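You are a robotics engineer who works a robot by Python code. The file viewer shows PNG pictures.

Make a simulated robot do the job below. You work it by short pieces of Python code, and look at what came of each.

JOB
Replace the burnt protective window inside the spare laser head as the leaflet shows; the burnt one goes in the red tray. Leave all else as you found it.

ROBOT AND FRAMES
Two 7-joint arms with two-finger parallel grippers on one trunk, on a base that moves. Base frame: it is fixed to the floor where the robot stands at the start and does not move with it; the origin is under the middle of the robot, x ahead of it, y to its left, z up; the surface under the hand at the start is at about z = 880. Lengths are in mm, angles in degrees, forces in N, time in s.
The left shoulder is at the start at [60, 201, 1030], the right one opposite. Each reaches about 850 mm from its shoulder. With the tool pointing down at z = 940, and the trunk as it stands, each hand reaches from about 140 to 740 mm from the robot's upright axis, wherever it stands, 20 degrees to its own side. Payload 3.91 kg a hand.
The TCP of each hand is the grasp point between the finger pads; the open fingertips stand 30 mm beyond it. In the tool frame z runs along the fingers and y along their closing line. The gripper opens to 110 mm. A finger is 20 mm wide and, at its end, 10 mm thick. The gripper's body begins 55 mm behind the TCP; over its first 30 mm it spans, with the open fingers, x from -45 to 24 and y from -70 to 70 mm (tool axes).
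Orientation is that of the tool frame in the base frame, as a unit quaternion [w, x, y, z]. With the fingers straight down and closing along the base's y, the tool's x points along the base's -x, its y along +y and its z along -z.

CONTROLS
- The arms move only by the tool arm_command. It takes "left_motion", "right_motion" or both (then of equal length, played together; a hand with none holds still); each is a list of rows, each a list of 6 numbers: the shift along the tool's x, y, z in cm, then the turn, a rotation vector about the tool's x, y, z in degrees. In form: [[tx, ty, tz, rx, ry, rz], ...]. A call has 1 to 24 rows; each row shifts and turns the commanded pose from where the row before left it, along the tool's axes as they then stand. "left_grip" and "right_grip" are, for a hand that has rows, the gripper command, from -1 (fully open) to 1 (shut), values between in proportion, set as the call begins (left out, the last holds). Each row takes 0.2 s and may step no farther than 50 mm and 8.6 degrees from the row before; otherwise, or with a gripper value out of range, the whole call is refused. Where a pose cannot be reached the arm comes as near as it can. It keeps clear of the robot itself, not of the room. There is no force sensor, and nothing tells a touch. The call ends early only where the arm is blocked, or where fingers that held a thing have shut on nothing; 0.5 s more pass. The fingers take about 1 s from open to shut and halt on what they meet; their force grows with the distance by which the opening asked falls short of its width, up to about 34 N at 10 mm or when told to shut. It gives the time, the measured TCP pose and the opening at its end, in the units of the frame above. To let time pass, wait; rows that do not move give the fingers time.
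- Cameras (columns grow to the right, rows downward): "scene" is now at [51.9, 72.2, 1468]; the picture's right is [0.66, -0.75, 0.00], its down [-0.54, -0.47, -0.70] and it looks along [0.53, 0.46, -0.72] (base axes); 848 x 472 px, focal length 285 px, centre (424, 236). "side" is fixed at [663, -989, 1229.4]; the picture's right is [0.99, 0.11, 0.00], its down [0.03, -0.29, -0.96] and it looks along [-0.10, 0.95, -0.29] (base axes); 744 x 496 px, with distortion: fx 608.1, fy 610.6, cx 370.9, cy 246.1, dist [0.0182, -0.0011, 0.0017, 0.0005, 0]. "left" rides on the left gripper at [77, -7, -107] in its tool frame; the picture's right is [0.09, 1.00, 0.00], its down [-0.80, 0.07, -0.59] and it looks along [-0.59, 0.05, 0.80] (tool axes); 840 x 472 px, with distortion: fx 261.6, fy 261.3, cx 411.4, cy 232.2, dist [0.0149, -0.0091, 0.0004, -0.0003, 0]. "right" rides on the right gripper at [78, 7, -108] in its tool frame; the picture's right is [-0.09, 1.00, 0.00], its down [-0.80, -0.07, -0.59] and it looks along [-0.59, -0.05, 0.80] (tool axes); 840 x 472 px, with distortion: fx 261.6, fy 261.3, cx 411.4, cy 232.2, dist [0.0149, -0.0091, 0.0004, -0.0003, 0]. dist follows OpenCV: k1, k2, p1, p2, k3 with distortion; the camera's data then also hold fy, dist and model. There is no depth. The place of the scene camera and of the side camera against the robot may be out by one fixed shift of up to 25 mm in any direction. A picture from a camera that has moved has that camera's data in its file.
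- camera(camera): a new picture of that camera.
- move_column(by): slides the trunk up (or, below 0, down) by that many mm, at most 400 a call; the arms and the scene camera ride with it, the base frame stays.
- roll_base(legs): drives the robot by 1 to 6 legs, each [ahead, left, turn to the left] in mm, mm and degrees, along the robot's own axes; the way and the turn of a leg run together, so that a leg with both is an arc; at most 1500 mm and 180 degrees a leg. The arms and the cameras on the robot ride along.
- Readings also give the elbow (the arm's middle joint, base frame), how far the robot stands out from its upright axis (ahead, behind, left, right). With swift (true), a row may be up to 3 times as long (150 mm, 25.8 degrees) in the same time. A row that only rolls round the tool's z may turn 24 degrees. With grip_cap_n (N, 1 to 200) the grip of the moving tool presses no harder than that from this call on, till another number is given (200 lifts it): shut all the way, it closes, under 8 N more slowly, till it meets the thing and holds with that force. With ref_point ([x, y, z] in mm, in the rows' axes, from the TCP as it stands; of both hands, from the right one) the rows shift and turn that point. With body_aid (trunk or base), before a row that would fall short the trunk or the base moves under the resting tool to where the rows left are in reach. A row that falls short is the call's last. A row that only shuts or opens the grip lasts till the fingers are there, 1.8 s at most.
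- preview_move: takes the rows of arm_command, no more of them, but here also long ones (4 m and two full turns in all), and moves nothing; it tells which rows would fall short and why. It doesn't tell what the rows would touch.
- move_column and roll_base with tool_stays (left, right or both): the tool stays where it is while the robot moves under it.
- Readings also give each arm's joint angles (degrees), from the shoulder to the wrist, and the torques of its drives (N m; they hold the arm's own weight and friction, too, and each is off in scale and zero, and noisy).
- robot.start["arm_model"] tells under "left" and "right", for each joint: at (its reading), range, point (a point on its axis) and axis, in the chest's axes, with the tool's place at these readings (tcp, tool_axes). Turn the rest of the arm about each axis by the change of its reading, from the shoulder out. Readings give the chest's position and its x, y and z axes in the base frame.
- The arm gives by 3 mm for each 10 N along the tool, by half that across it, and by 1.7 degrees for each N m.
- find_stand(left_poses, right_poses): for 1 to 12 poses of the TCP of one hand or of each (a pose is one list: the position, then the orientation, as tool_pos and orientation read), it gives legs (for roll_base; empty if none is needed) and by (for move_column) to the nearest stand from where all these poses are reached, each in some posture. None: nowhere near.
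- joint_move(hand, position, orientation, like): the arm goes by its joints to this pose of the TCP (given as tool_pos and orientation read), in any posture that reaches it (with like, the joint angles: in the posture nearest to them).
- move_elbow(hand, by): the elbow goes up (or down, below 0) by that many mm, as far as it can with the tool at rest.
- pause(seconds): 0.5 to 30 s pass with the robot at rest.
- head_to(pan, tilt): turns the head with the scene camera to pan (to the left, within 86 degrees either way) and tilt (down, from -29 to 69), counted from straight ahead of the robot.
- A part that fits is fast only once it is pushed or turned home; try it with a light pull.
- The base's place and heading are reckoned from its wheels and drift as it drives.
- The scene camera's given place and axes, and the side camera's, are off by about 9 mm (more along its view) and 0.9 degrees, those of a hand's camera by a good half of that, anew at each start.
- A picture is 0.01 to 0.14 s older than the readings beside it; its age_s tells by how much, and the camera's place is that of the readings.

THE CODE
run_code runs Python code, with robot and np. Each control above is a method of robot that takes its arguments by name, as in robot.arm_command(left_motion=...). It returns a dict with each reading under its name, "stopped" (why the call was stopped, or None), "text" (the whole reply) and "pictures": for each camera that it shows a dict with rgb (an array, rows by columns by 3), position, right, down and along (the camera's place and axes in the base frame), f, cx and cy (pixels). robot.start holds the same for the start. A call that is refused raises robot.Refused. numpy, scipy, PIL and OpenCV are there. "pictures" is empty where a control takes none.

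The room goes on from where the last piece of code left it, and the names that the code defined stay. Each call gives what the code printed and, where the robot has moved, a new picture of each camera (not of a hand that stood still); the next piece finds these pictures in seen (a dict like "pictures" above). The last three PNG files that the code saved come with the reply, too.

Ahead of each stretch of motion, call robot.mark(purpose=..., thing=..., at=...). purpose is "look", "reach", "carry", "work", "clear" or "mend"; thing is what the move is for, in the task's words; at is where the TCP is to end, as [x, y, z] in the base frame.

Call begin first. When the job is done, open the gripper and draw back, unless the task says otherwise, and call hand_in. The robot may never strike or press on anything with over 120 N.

Request:
begin()

```text
The code runs in /workdir/runs/start0.
t: 0.0
left_tool_pos: [270.7, 355.5, 1206.6]
left_orientation: [-0.001, 0.0, 1.0, -0.001]
left_opening: 110.1
left_joint angles: [10.0, -15.6, 4.5, 89.6, -19.3, 103.1, -10.5]
left_joint torques: [-1.13, -3.02, 2.15, -6.03, 0.11, 0.04, 0.04]
left_elbow: [-27.5, 298.9, 1341.9]
right_tool_pos: [376.8, 18.8, 1159.1]
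right_orientation: [0.0, 0.0, 1.0, 0.0]
right_opening: 109.9
right_joint angles: [92.8, -47.3, 99.9, 77.1, 26.8, 96.0, 12.0]
right_joint torques: [-3.48, 8.96, -2.7, -5.53, 0.03, 0.23, 0.08]
right_elbow: [71.1, -46.2, 1332.8]
trunk travel left (down, up): [-474.0, 116.0]
robot x, y, heading: [-3.6, 1.2, -0.1]
stands out: [422.0, 287.0, 425.0, 287.0]
chest position: [0.1, 0.2, 1029.7]
chest axes: [[1.0, 0.0, -0.0008], [0.0, 1.0, -0.0011], [0.0008, 0.0011, 1.0]]
head pan, tilt: [41.1, 45.6]
at 0 s; pictures: scene, right, left, side
```

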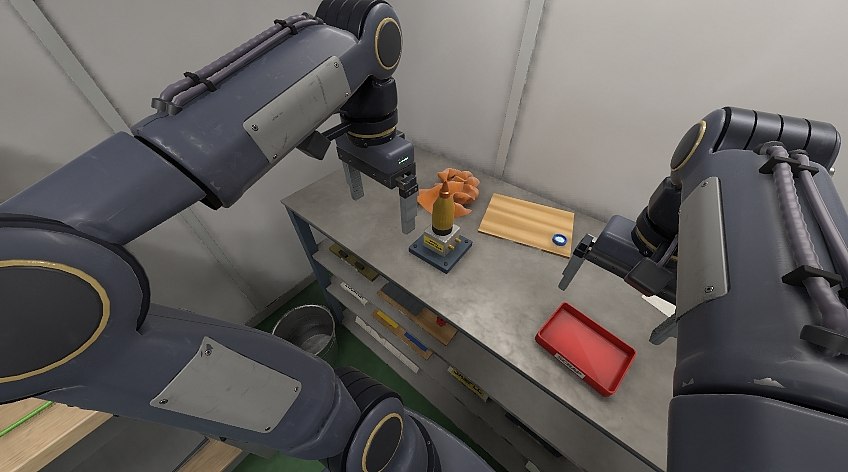

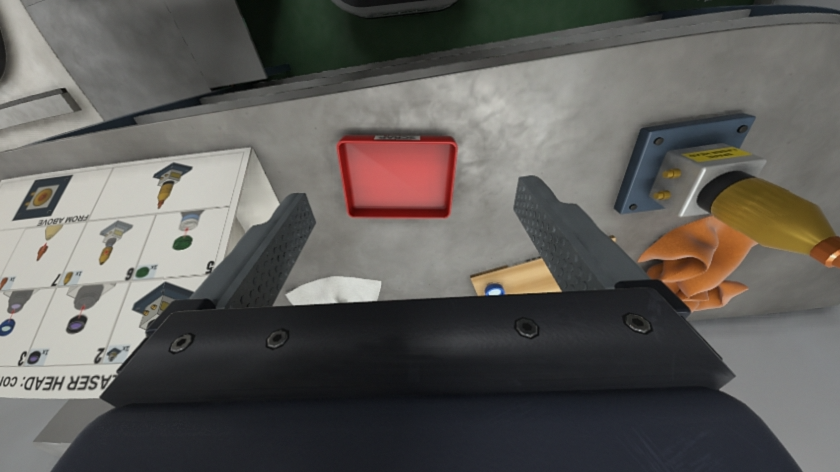

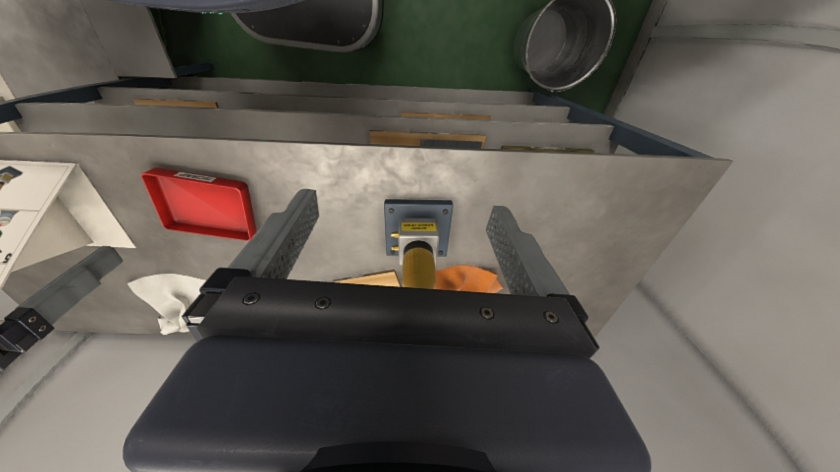

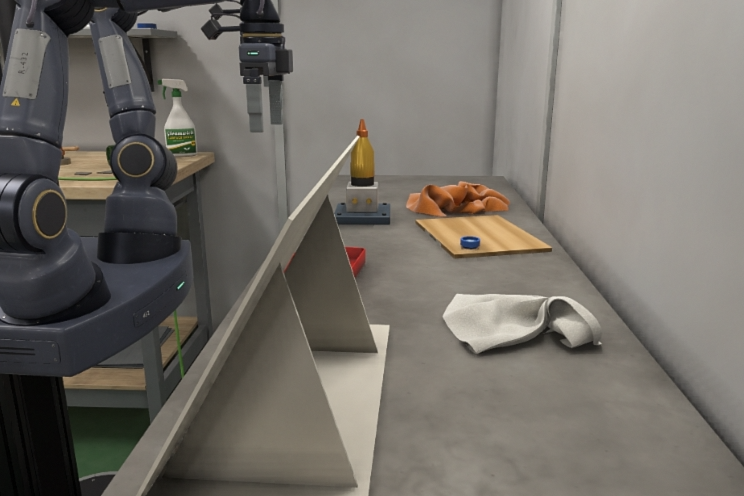

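```python
import numpy as np, cv2
from PIL import Image
S=robot.start
print({k:v for k,v in S.items() if k not in('pictures','text')})
for k,p in S['pictures'].items():
    print(k,{a:b for a,b in p.items() if a!='rgb'})
def save(name,img,scale=1,crop=None,rot=False):
    a=img
    if crop: a=a[crop[1]:crop[3],crop[0]:crop[2]]
    if rot: a=a[::-1,::-1]
    im=Image.fromarray(np.ascontiguousarray(a).astype(np.uint8))
    im=im.resize((int(im.width*scale),int(im.height*scale)),Image.LANCZOS)
    im.save(name)
save('a.png',S['pictures']['right']['rgb'],4,(0,130,300,420),True)
save('b.png',S['pictures']['scene']['rgb'],6,(390,150,600,290))
save('c.png',S['pictures']['side']['rgb'],5,(310,100,570,290))
```

```text
{'stopped': None, 't': 0.0, 'left_tool_pos': [270.7, 355.5, 1206.6], 'left_orientation': [-0.001, 0.0, 1.0, -0.001], 'left_opening': 110.1, 'left_joint angles': [10.0, -15.6, 4.5, 89.6, -19.3, 103.1, -10.5], 'left_joint torques': [-1.13, -3.02, 2.15, -6.03, 0.11, 0.04, 0.04], 'left_elbow': [-27.5, 298.9, 1341.9], 'right_tool_pos': [376.8, 18.8, 1159.1], 'right_orientation': [0.0, 0.0, 1.0, 0.0], 'right_opening': 109.9, 'right_joint angles': [92.8, -47.3, 99.9, 77.1, 26.8, 96.0, 12.0], 'right_joint torques': [-3.48, 8.96, -2.7, -5.53, 0.03, 0.23, 0.08], 'right_elbow': [71.1, -46.2, 1332.8], 'trunk travel left (down, up)': [-474.0, 116.0], 'robot x, y, heading': [-3.6, 1.2, -0.1], 'stands out': [422.0, 287.0, 425.0, 287.0], 'chest position': [0.1, 0.2, 1029.7], 'chest axes': [[1.0, 0.0, -0.0008], [0.0, 1.0, -0.0011], [0.0008, 0.0011, 1.0]], 'head pan, tilt': [41.1, 45.6], 'arm_model': {'left': {'at': [9.97, -15.57, 4.48, 89.62, -19.27, 103.12, -10.51], 'range': [[-129.0, 129.0], [-84.0, 118.0], [-147.0, 147.0], [2.0, 152.0], [-164.0, 164.0], [-115.0, 115.0], [-172.0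, 172.0]], 'point': [[59.3, 145.2, -150.8], [59.2, 200.3, 0.5], [32.3, 229.2, 93.9], [-30.4, 296.8, 311.8], [65.2, 314.5, 334.5], [268.3, 352.1, 382.9], [268.3, 352.2, 312.9]], 'axis': [[-0.0007, 0.3419, 0.9398], [-0.1729, 0.9255, -0.3368], [0.2651, -0.2856, -0.921], [-0.0982, 0.9421, -0.3205], [-0.9574, -0.1774, -0.2279], [-0.1824, 0.9832, 0.001], [-0.0007, -0.0011, 1.0]], 'slides': [False, False, False, False, False, False, False], 'tcp': [268.4, 352.4, 177.9], 'tool_axes': [[-1.0, 0.0, -0.0007], [0.0, 1.0, 0.0011], [0.0007, 0.0011, -1.0]]}, 'right': {'at': [92.79, -47.32, 99.87, 77.14, 26.83, 95.98, 11.97], 'range': [[-129.0, 129.0], [-84.0, 118.0], [-147.0, 147.0], [2.0, 152.0], [-164.0, 164.0], [-115.0, 115.0], [-172.0, 172.0]], 'point': [[59.3, -147.2, -151.1], [59.2, -202.5, 0.0], [62.8, -156.3, 90.2], [71.1, -48.3, 300.6], [168.2, -27.7, 311.2], [374.6, 16.1, 333.7], [374.7, 16.2, 263.7]], 'axis': [[0.0007, 0.3439, -0.939], [0.9988, -0.0457, -0.016], [0.0351, 0.4564, 0.8891], [-0.1384, 0.8833, -0.448], [0.9727, 0.2062, 0.1061], [-0.2075, 0.9782, 0.001], [0.0017, 0.0014, -1.0]], 'slides': [False, False, False, False, False, False, False], 'tcp': [374.9, 16.3, 128.7], 'tool_axes': [[-1.0, -0.0002, -0.0017], [-0.0002, 1.0, 0.0014], [0.0017, 0.0014, -1.0]]}}}
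scene {'position': array([  51.9,   72.2, 1468. ]), 'right': array([ 6.577e-01, -7.533e-01,  3.000e-04]), 'down': array([-0.5387, -0.4706, -0.6989]), 'along': array([ 0.5266,  0.4594, -0.7152]), 'f': 284.6, 'cx': 424.0, 'cy': 236.0, 'age_s': 0.081}
right {'position': array([ 299.6,   26.7, 1267.2]), 'right': array([8.800e-02, 9.961e-01, 3.000e-04]), 'down': array([ 0.801 , -0.0709,  0.5943]), 'along': array([ 0.5921, -0.0521, -0.8042]), 'f': 261.6, 'cx': 411.4, 'cy': 232.2, 'fy': 261.3, 'dist': array([ 0.0149, -0.0091,  0.0004, -0.0003,  0.    ]), 'model': 'radial', 'age_s': 0.077}
left {'position': array([ 192.7,  348.8, 1313. ]), 'right': array([-8.700e-02,  9.962e-01, -1.000e-04]), 'down': array([0.8015, 0.07  , 0.5939]), 'along': array([ 0.5917,  0.0516, -0.8045]), 'f': 261.6, 'cx': 411.4, 'cy': 232.2, 'fy': 261.3, 'dist': array([ 0.0149, -0.0091,  0.0004, -0.0003,  0.    ]), 'model': 'radial', 'age_s': 0.099}
side {'position': array([ 663. , -989. , 1229.4]), 'right': array([0.994 , 0.1093, 0.    ]), 'down': array([ 0.032 , -0.2909, -0.9562]), 'along': array([-0.1045,  0.9505, -0.2926]), 'f': 608.1, 'cx': 370.9, 'cy': 246.1, 'fy': 610.6, 'dist': array([ 0.0182, -0.0011,  0.0017,  0.0005,  0.    ]), 'model': 'radial', 'age_s': 0.102}
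at 0 s; pictures: a.png, b.png, c.png
```

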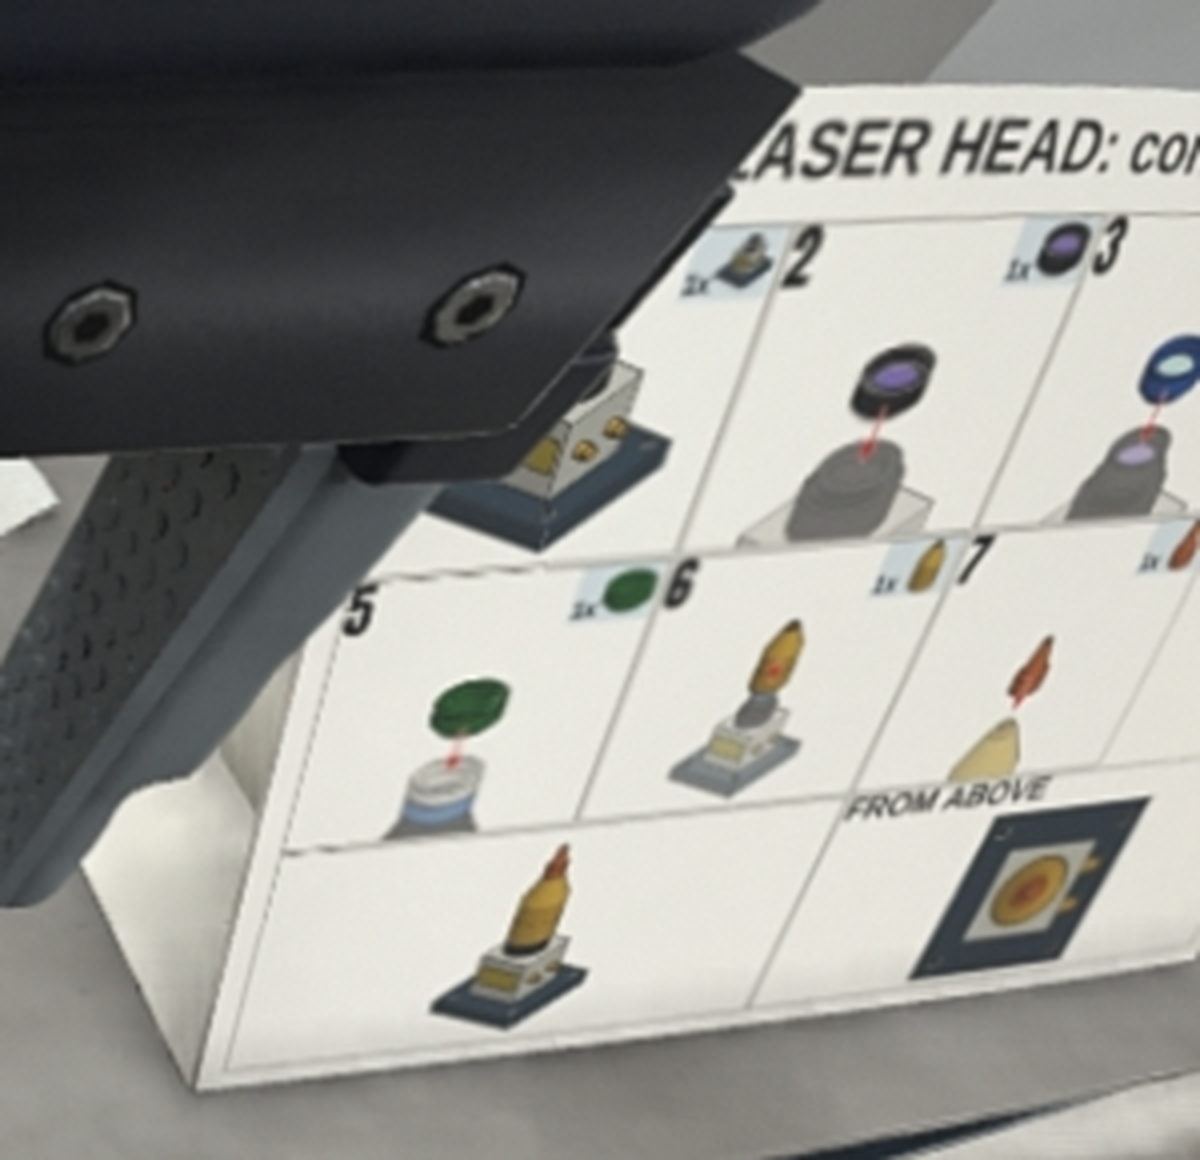

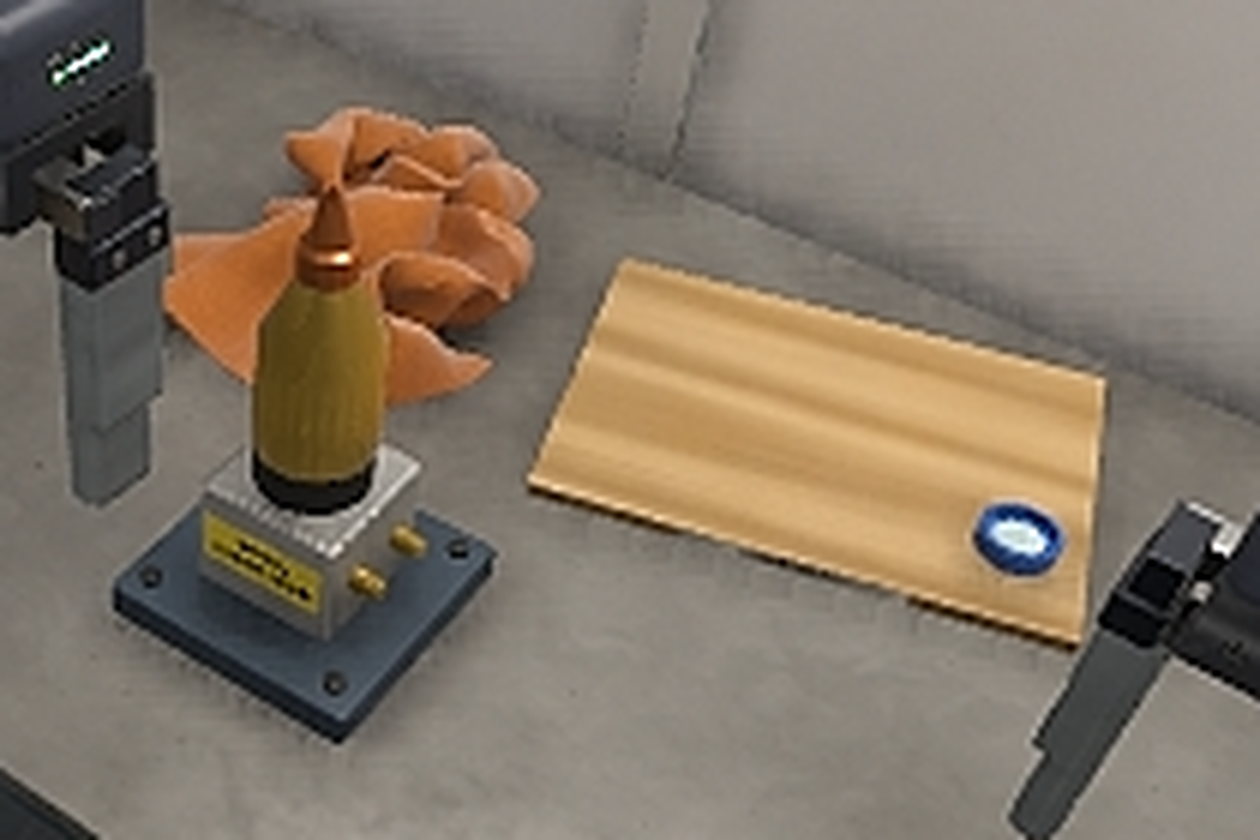

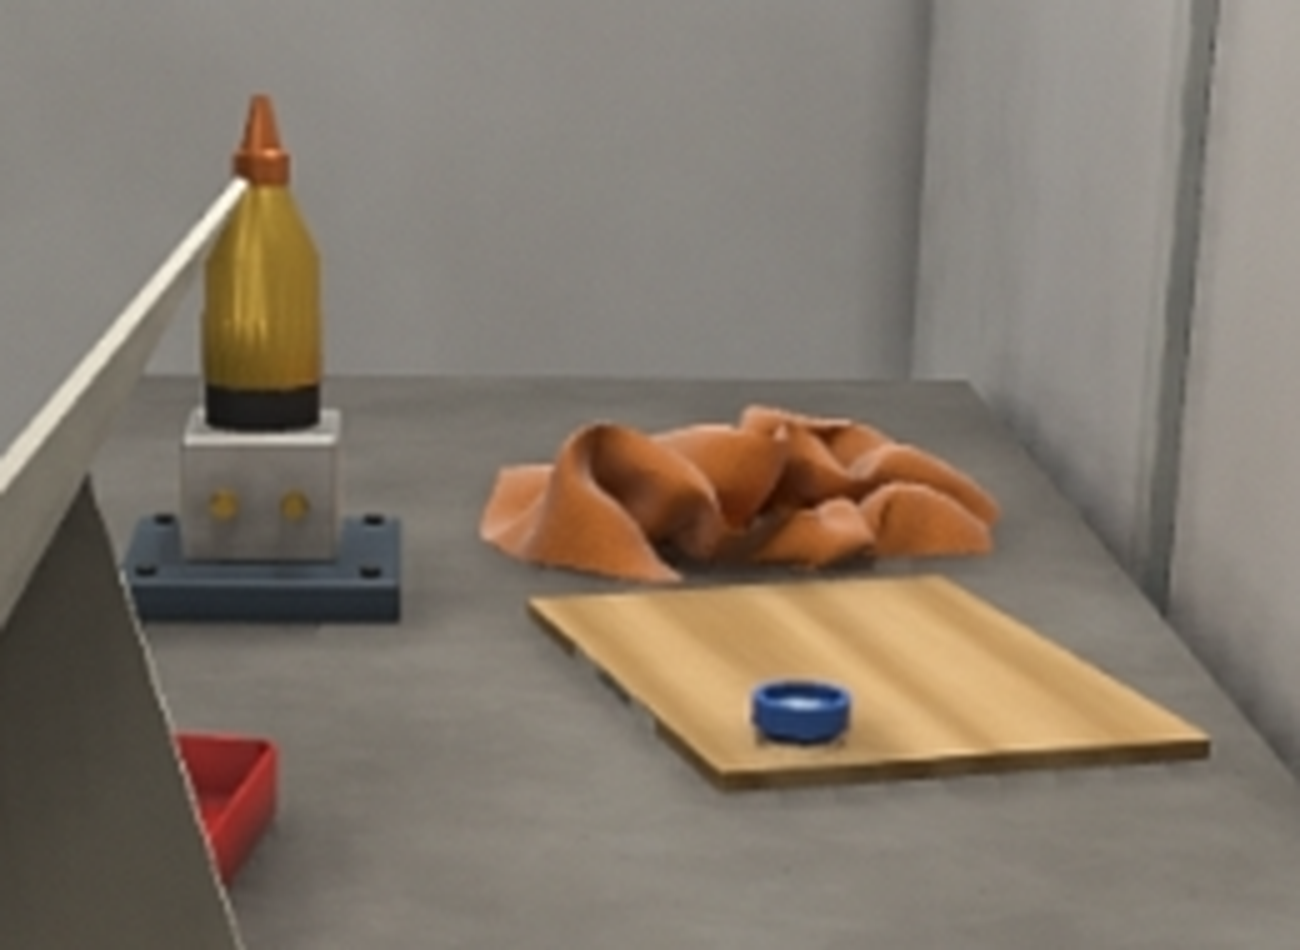

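```python
robot.mark(purpose="look",thing="leaflet",at=S['right_tool_pos'])
r=robot.head_to(pan=-48,tilt=38)
print(r['text'])
```

```text
t: 2.0
left_tool_pos: [270.8, 355.4, 1206.9]
left_orientation: [-0.001, 0.0, 1.0, -0.001]
left_opening: 110.1
left_joint angles: [10.0, -15.5, 4.5, 89.5, -19.2, 103.2, -10.5]
left_joint torques: [-1.12, -3.02, 2.09, -6.11, 0.07, 0.05, 0.04]
left_elbow: [-27.5, 298.9, 1341.9]
right_tool_pos: [376.8, 18.5, 1159.0]
right_orientation: [0.0, 0.0, 1.0, -0.001]
right_opening: 109.9
right_joint angles: [92.8, -47.3, 99.9, 77.1, 26.8, 96.0, 11.9]
right_joint torques: [-3.44, 8.94, -2.82, -5.6, 0.04, 0.23, 0.07]
right_elbow: [71.1, -46.2, 1332.8]
trunk travel left (down, up): [-474.0, 116.0]
robot x, y, heading: [-3.6, 1.2, -0.1]
stands out: [422.0, 287.0, 425.0, 287.0]
chest position: [0.1, 0.2, 1029.7]
chest axes: [[1.0, 0.0, -0.0008], [0.0, 1.0, -0.0011], [0.0008, 0.0011, 1.0]]
head pan, tilt: [-48.0, 38.0]
at 2 s; pictures: scene, side
```

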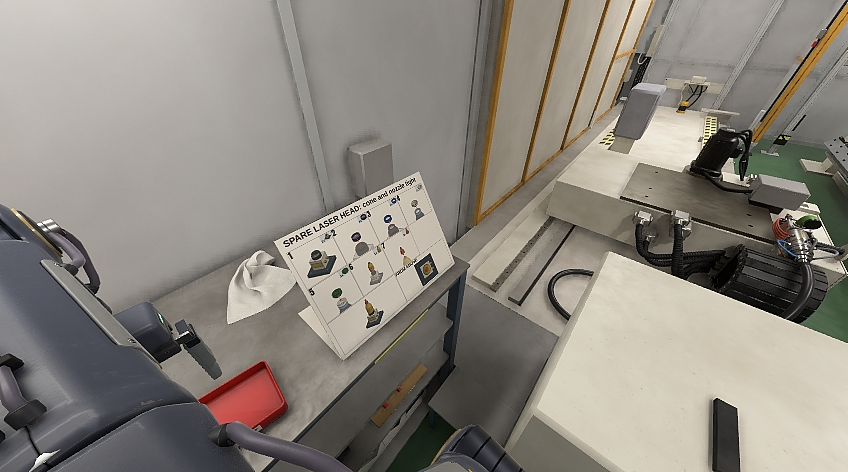

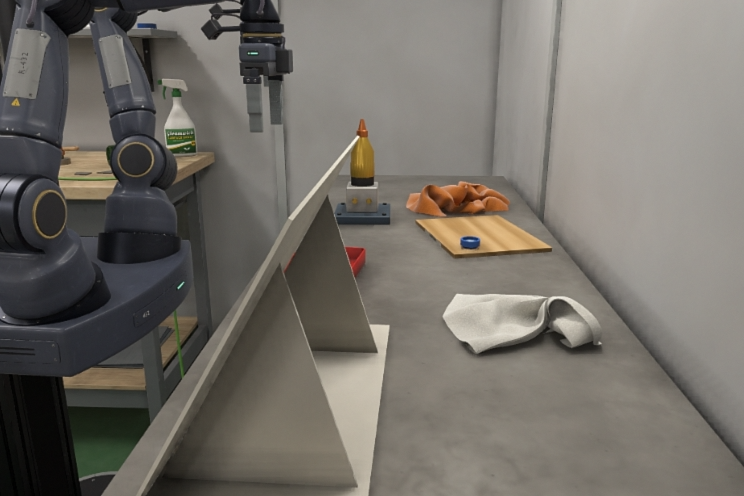

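```python
P0=S['pictures']; P1=dict(seen)
ims=[robot.camera(camera='scene')['pictures']['scene']['rgb'].astype(float) for i in range(6)]
av=np.mean(ims,0)
src=np.float32([[274,241],[419,171],[455,263],[343,360]])
dst=np.float32([[0,0],[1400,0],[1400,1000],[0,1000]])
H=cv2.getPerspectiveTransform(src,dst)
w=cv2.warpPerspective(av.astype(np.float32),H,(1400,1000),flags=cv2.INTER_LANCZOS4)
save('a.png',np.clip(w,0,255))
save('b.png',av,7,(265,160,465,370))
```

```text
at 2 s; pictures: a.png, b.png
```

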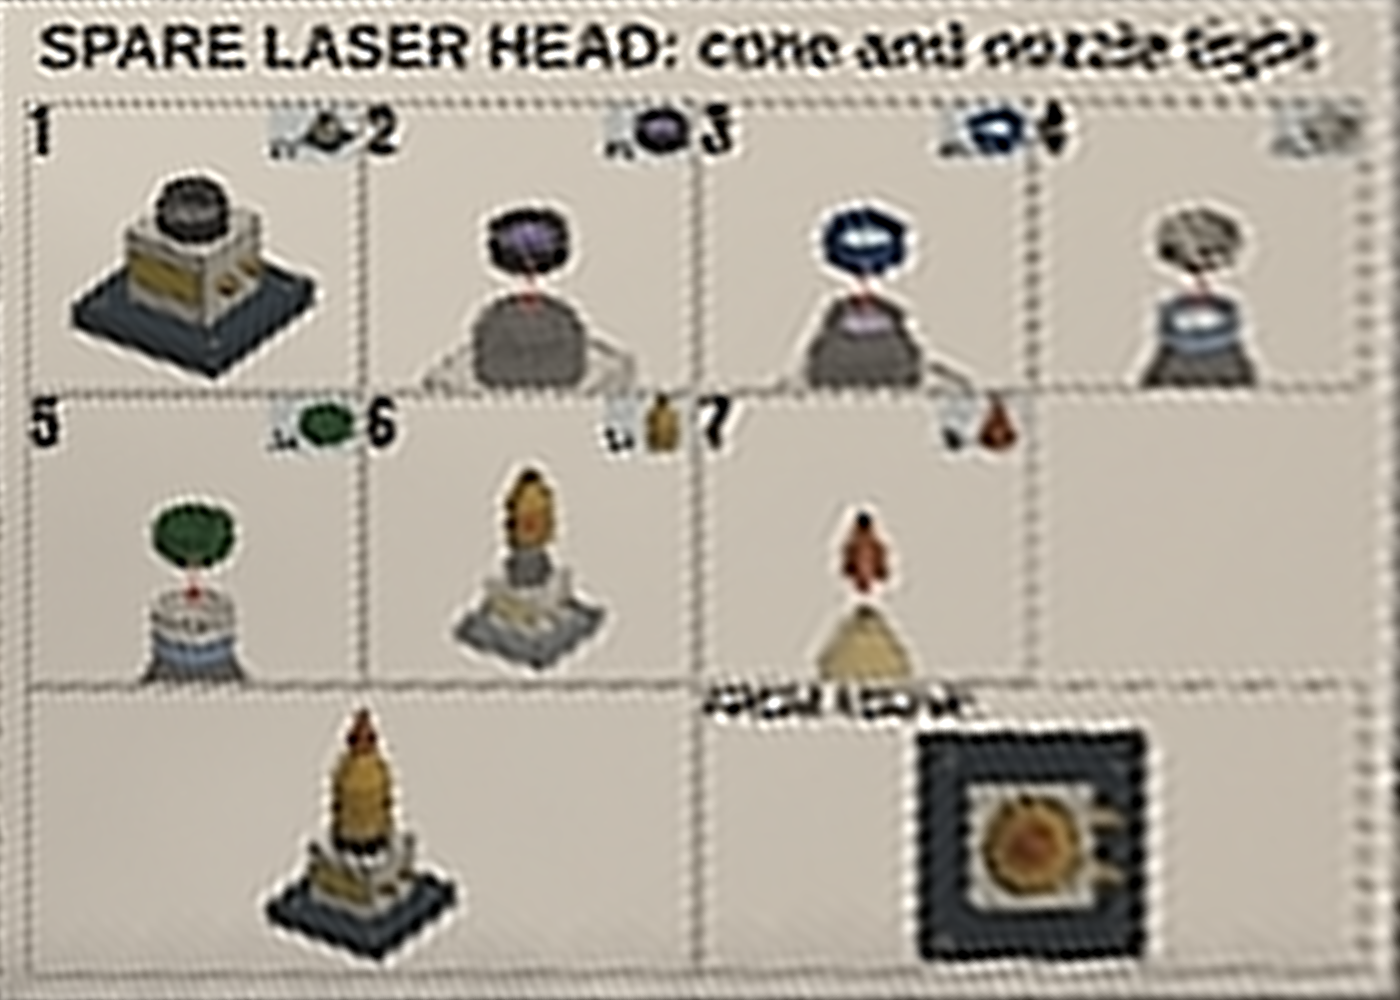

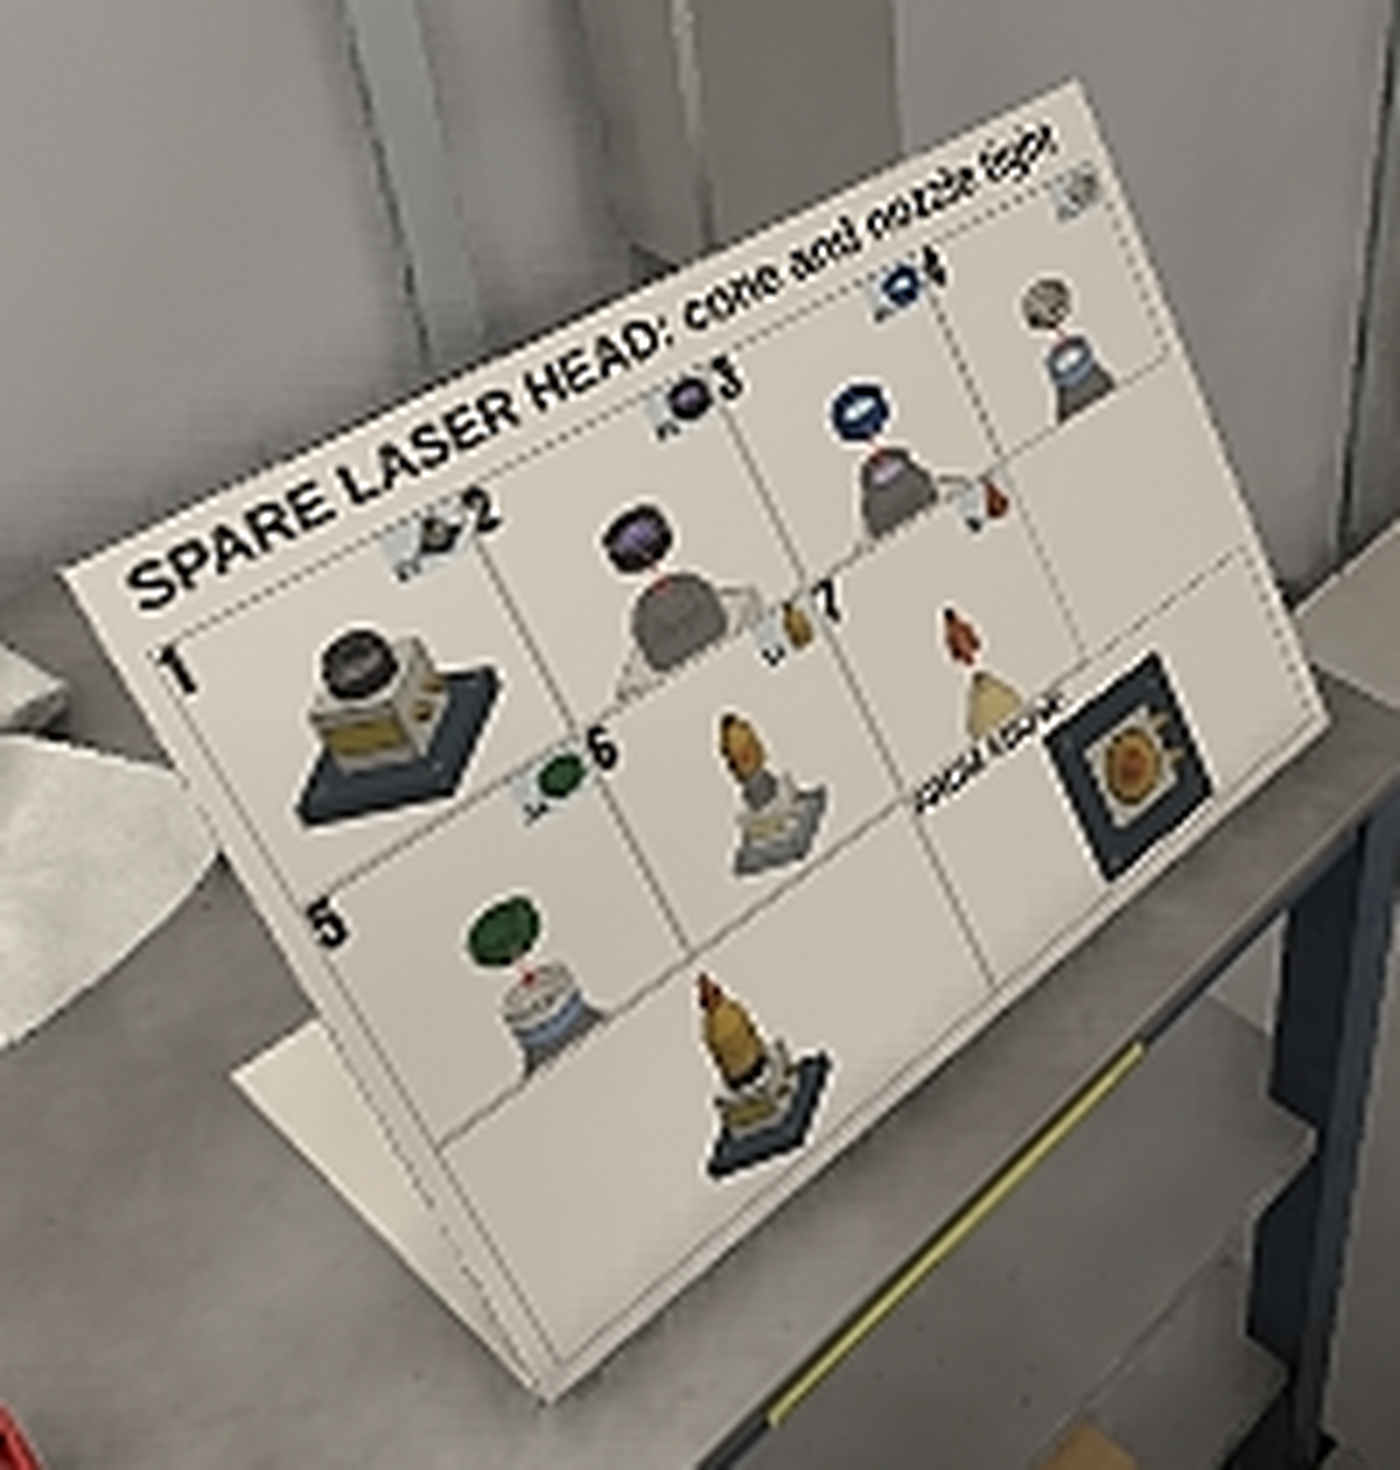

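```python
def ray(p,u,v):
    K=np.array([[p['f'],0,p['cx']],[0,p.get('fy',p['f']),p['cy']],[0,0,1.]])
    d=np.array(p.get('dist',np.zeros(5)),float)
    x,y=cv2.undistortPoints(np.array([[[u,v]]],float),K,d)[0,0]
    r=np.array(p['right'])*x+np.array(p['down'])*y+np.array(p['along'])
    return np.array(p['position'],float),r/np.linalg.norm(r)
def proj(p,X):
    X=np.atleast_2d(np.array(X,float))-np.array(p['position'])
    c=np.stack([X@np.array(p['right']),X@np.array(p['down']),X@np.array(p['along'])],1)
    K=np.array([[p['f'],0,p['cx']],[0,p.get('fy',p['f']),p['cy']],[0,0,1.]])
    d=np.array(p.get('dist',np.zeros(5)),float)
    return cv2.projectPoints(c,np.zeros(3),np.zeros(3),K,d)[0][:,0]
def onz(p,u,v,z):
    o,r=ray(p,u,v); return o+r*(z-o[2])/r[2]
def tri(obs):
    A=np.zeros((3,3));b=np.zeros(3);rs=[]
    for p,u,v in obs:
        o,r=ray(p,u,v);M=np.eye(3)-np.outer(r,r);A+=M;b+=M@o;rs.append((o,M))
    X=np.linalg.solve(A,b)
    return X.round(1),[round(float(np.linalg.norm(M@(X-o))),1) for o,M in rs]
from PIL import ImageDraw
def zoom(name,img,crop,scale,step=10,pts=None,gain=1.0,gamma=1.0):
    a=np.array(img,float)[crop[1]:crop[3],crop[0]:crop[2]]
    a=np.clip(255*(a*gain/255)**gamma,0,255).astype(np.uint8)
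    im=Image.fromarray(a).resize((a.shape[1]*scale,a.shape[0]*scale),Image.BICUBIC)
    d=ImageDraw.Draw(im)
    for x in range((crop[0]+step-1)//step*step,crop[2],step):
        X=(x-crop[0]+.5)*scale; d.line([(X,0),(X,8)],fill=(0,255,255)); d.text((X+2,8),str(x),fill=(0,255,255))
    for y in range((crop[1]+step-1)//step*step,crop[3],step):
        Y=(y-crop[1]+.5)*scale; d.line([(0,Y),(8,Y)],fill=(0,255,255)); d.text((10,Y-5),str(y),fill=(0,255,255))
    if pts is not None:
        for u,v in pts:
            X=(u-crop[0]+.5)*scale;Y=(v-crop[1]+.5)*scale; d.ellipse([X-1,Y-1,X+1,Y+1],fill=(255,0,255))
    im.save(name)
def avg(cam,n=6):
    ps=[robot.camera(camera=cam)['pictures'][cam] for i in range(n)]
    p=dict(ps[-1]); p['rgb']=np.mean([q['rgb'].astype(float) for q in ps],0); return p
L0=avg('left');R0=avg('right');D0=avg('side')
zoom('a.png',R0['rgb'],(600,100,840,290),6)
zoom('b.png',L0['rgb'],(360,185,480,300),10)
zoom('c.png',D0['rgb'],(320,110,410,235),10)
```

```text
at 2 s; pictures: a.png, b.png, c.png
```

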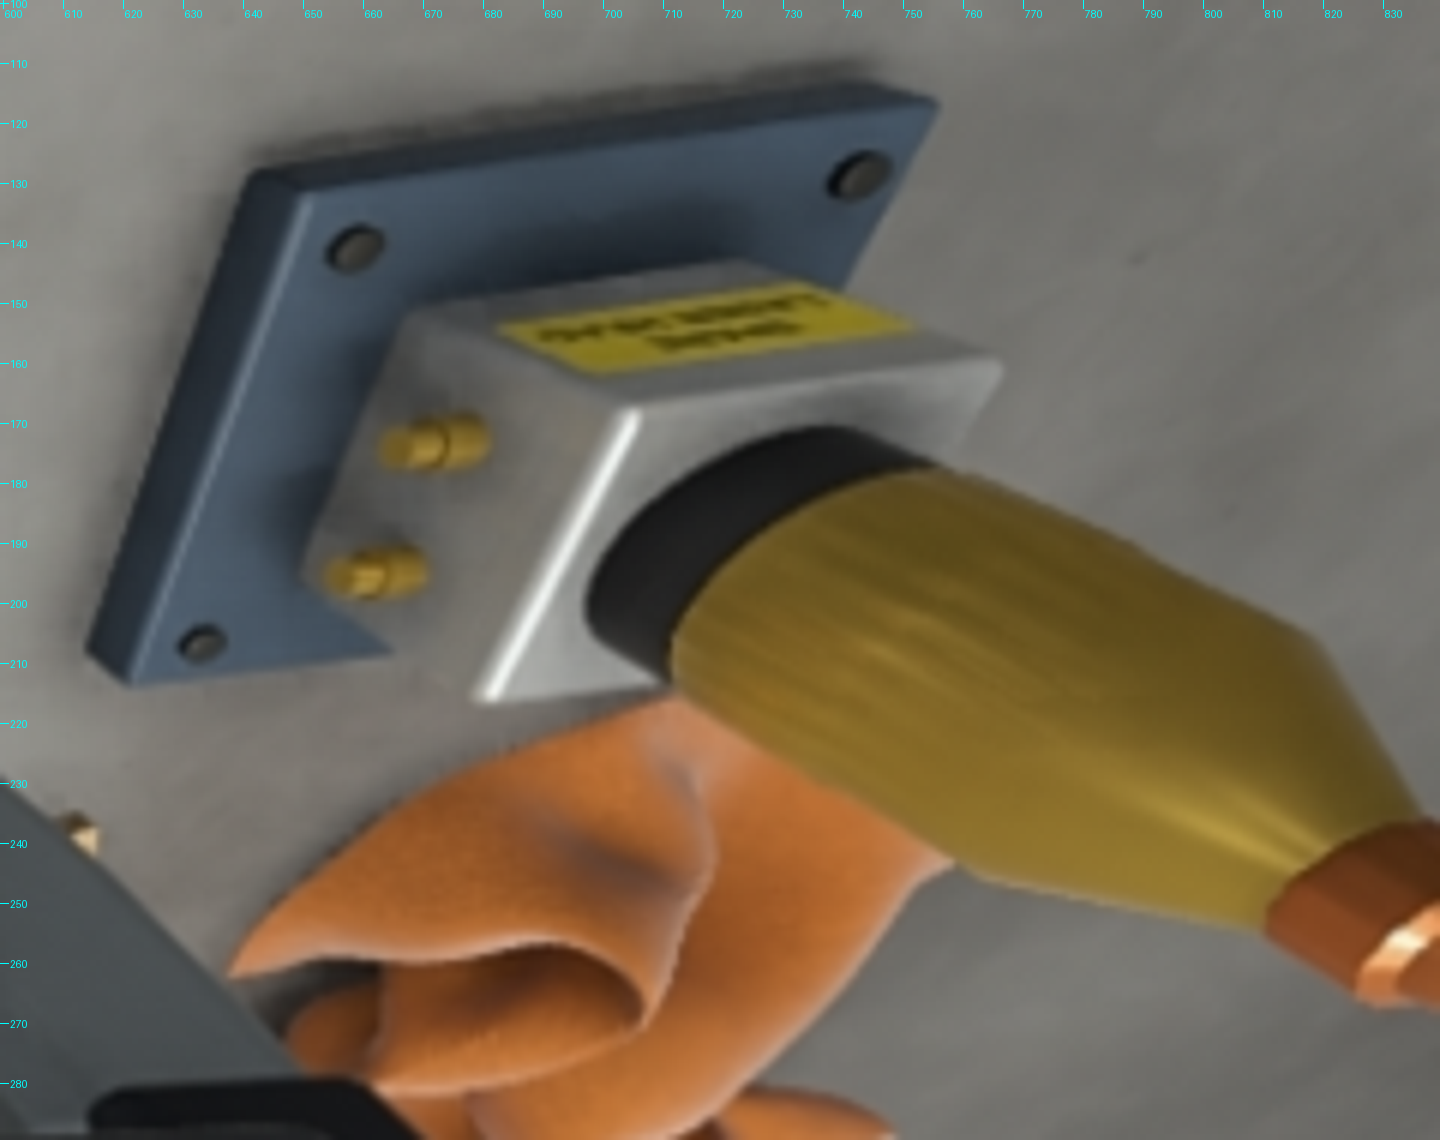

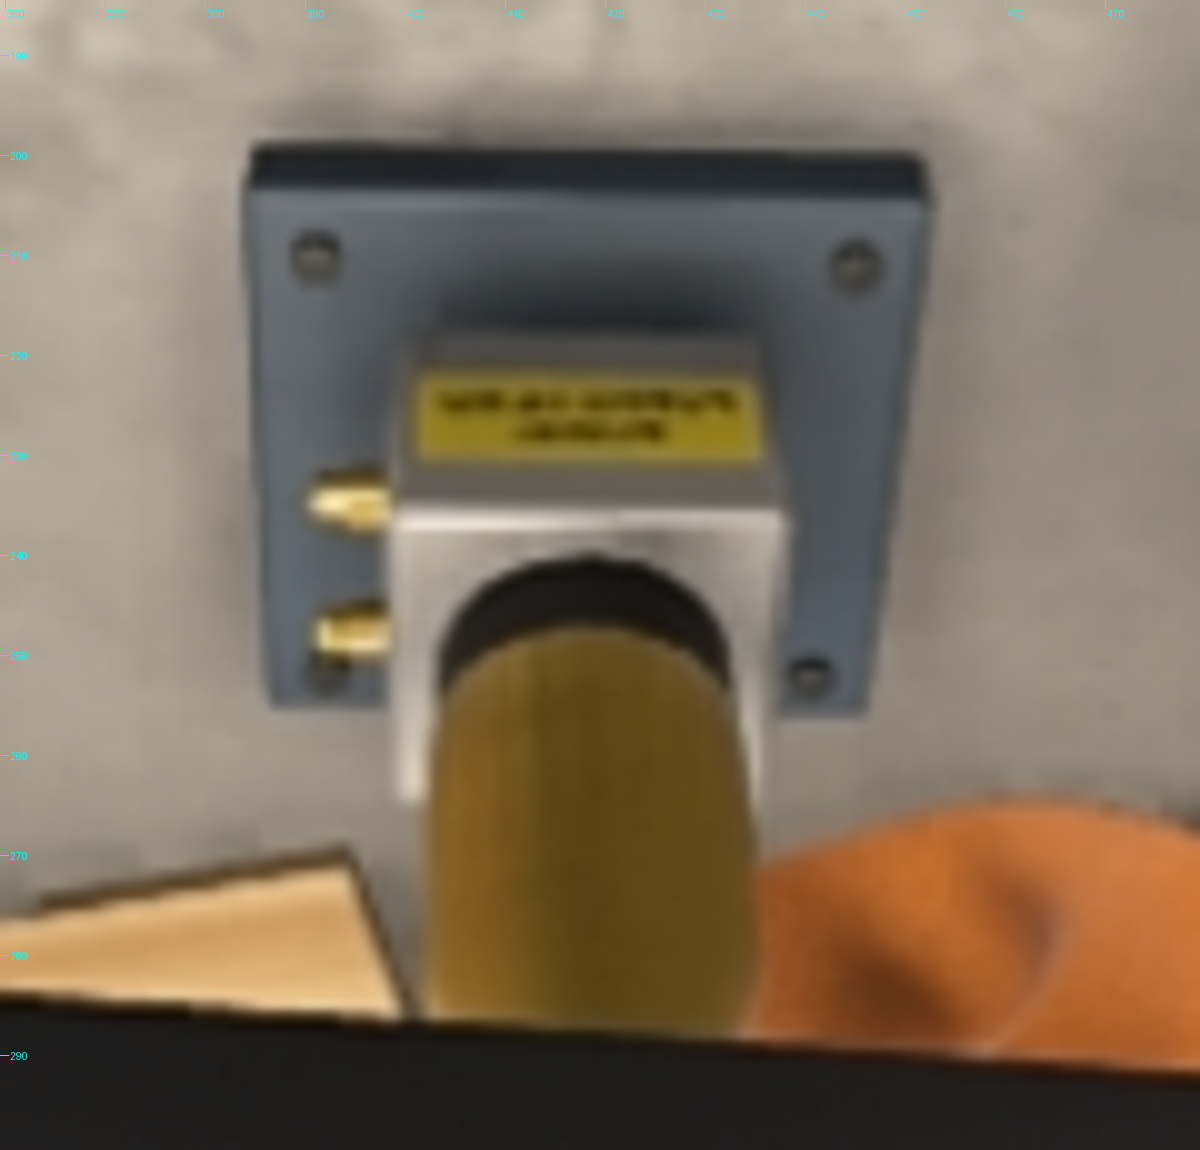

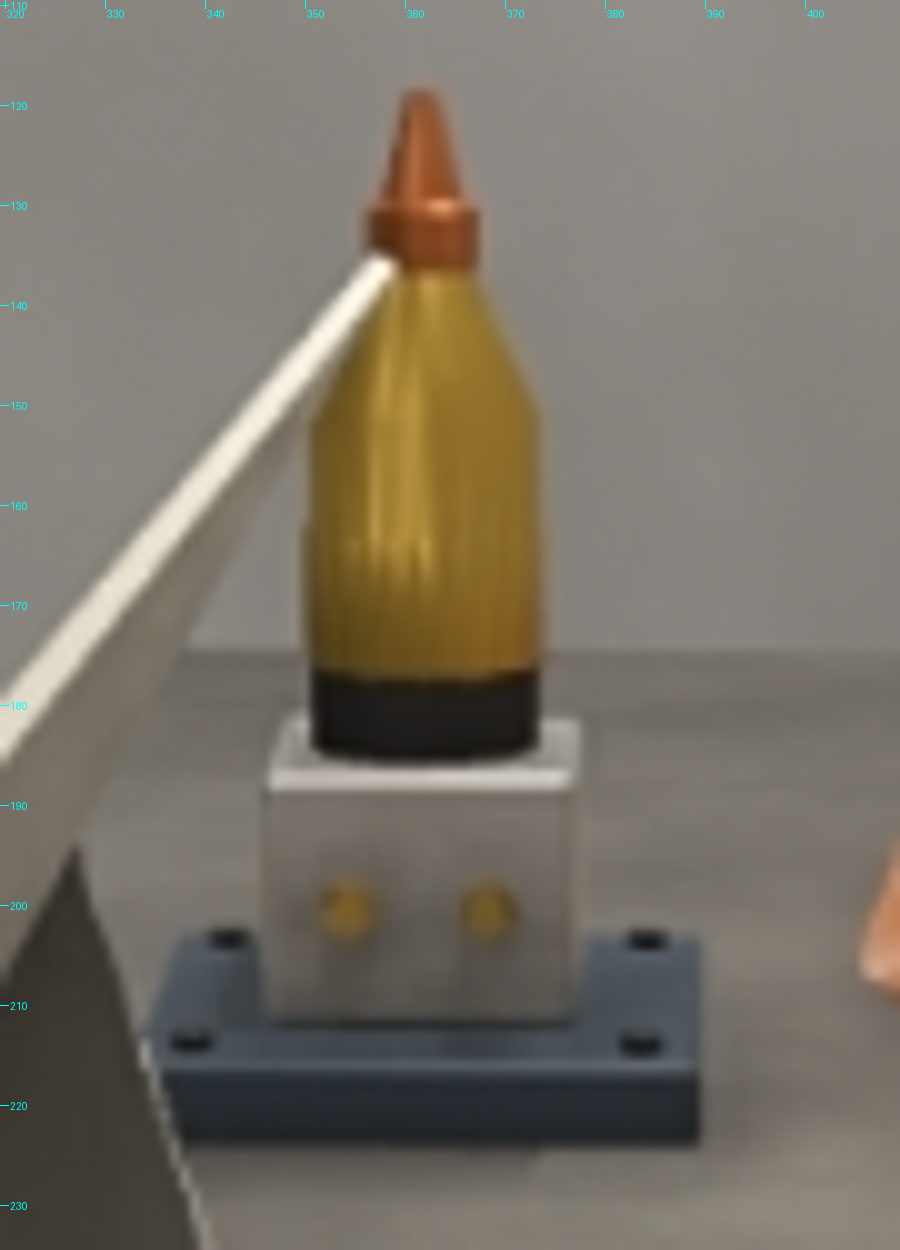

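```python
C0=P0['scene']
zoom('a.png',C0['rgb'],(400,170,490,280),10)
zoom('b.png',D0['rgb'],(450,225,490,258),24,step=5)
zoom('c.png',C0['rgb'],(545,228,575,252),30,step=5)
obs={
'bolt_nr':[(L0,391.1,210.3),(R0,659.3,141.0),(D0,338.5,213.5),(C0,445.2,263.2)],
'bolt_nl':[(L0,445.1,211.3),(R0,743.3,128.7),(D0,342.3,203.2),(C0,414.7,245.6)],
'bolt_fr':[(L0,392.0,251.7),(R0,633.5,206.8),(D0,383.6,213.7),(C0,466,240.8)],
'blk_nr':[(L0,398.5,236),(R0,704,167.5),(D0,346,187.5),(C0,445.2,242.3)],
'blk_nl':[(L0,438.2,236),(R0,766.5,160)],
}
for k,o in obs.items():
    X,e=tri(o[:2]); print(k,X,e,'all',tri(o))
    for p,u,v in o[2:]: print('   ',proj(p,X)-[u,v])
print('tip',tri([(D0,361.5,118.5),(C0,445,181)]))
print('win',tri([(D0,469.8,239),(C0,559.5,238.5)]),tri([(D0,469.8,239),(C0,559.5,238.5),(R0,495,292)]))
for nm,uv in dict(b1=(478,230),b2=(494,193),b3=(574,213),b4=(570,256)).items(): print(nm,onz(C0,*uv,888))
for uv in [(338,139),(457,139),(451,217),(348,216)]: print('tray',onz(R0,*uv,905))
for uv in [(0,133),(400,147),(730,160)]: print('edge',onz(L0,*uv,880))
```

```text
bolt_nr [433.3 334.  925.8] [0.1, 0.1] all (array([441. , 338.1, 901.9]), [7.9, 13.0, 6.5, 9.0])
    [[ -4.74207767 -12.79230273]]
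    [[ 0.26658873 -7.01403933]]
bolt_nl [423.3 426.3 932.3] [0.0, 0.0] all (array([433.2, 436.9, 904.1]), [8.3, 15.2, 8.0, 9.0])
    [[ -6.2645343  -13.76921602]]
    [[ 0.61117615 -6.64872748]]
bolt_fr [530.3 339.9 925.7] [1.8, 1.8] all (array([542.5, 344.4, 901.9]), [6.9, 13.8, 6.2, 10.1])
    [[ -6.75774536 -12.48299205]]
    [[ 0.09622362 -6.54628172]]
blk_nr [447.1 350.  980.5] [0.4, 0.4] all (array([455.6, 354.1, 959. ]), [7.1, 13.7, 7.1, 10.0])
    [[ -5.42722361 -12.07945964]]
    [[-0.19577175 -7.51142006]]
blk_nl [440.6 412.9 983.5] [1.5, 1.5] all (array([440.6, 412.9, 983.5]), [1.5, 1.5])
tip (array([ 488.1,  389. , 1100. ]), [3.5, 3.5])
win (array([725.6, 150.8, 894.2]), [6.2, 6.2]) (array([728.2, 155.3, 897.7]), [1.6, 11.9, 11.0])
b1 [600.7144298  342.47975233 888.        ]
b2 [784.36659782 400.69653506 888.        ]
b3 [859.31620249 160.62382459 888.        ]
b4 [678.9454734  102.47327371 888.        ]
tray [400.14591665 -82.78645617 905.        ]
tray [414.24621533  78.41583881 905.        ]
tray [540.59731928  70.55014107 905.        ]
tray [523.83566059 -98.1854813  905.        ]
edge [ 367.69103674 -315.48710886  880.        ]
edge [337.70897462 342.00560647 880.        ]
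edge [310.23175219 904.46128739 880.        ]
at 2 s; pictures: a.png, b.png, c.png
```

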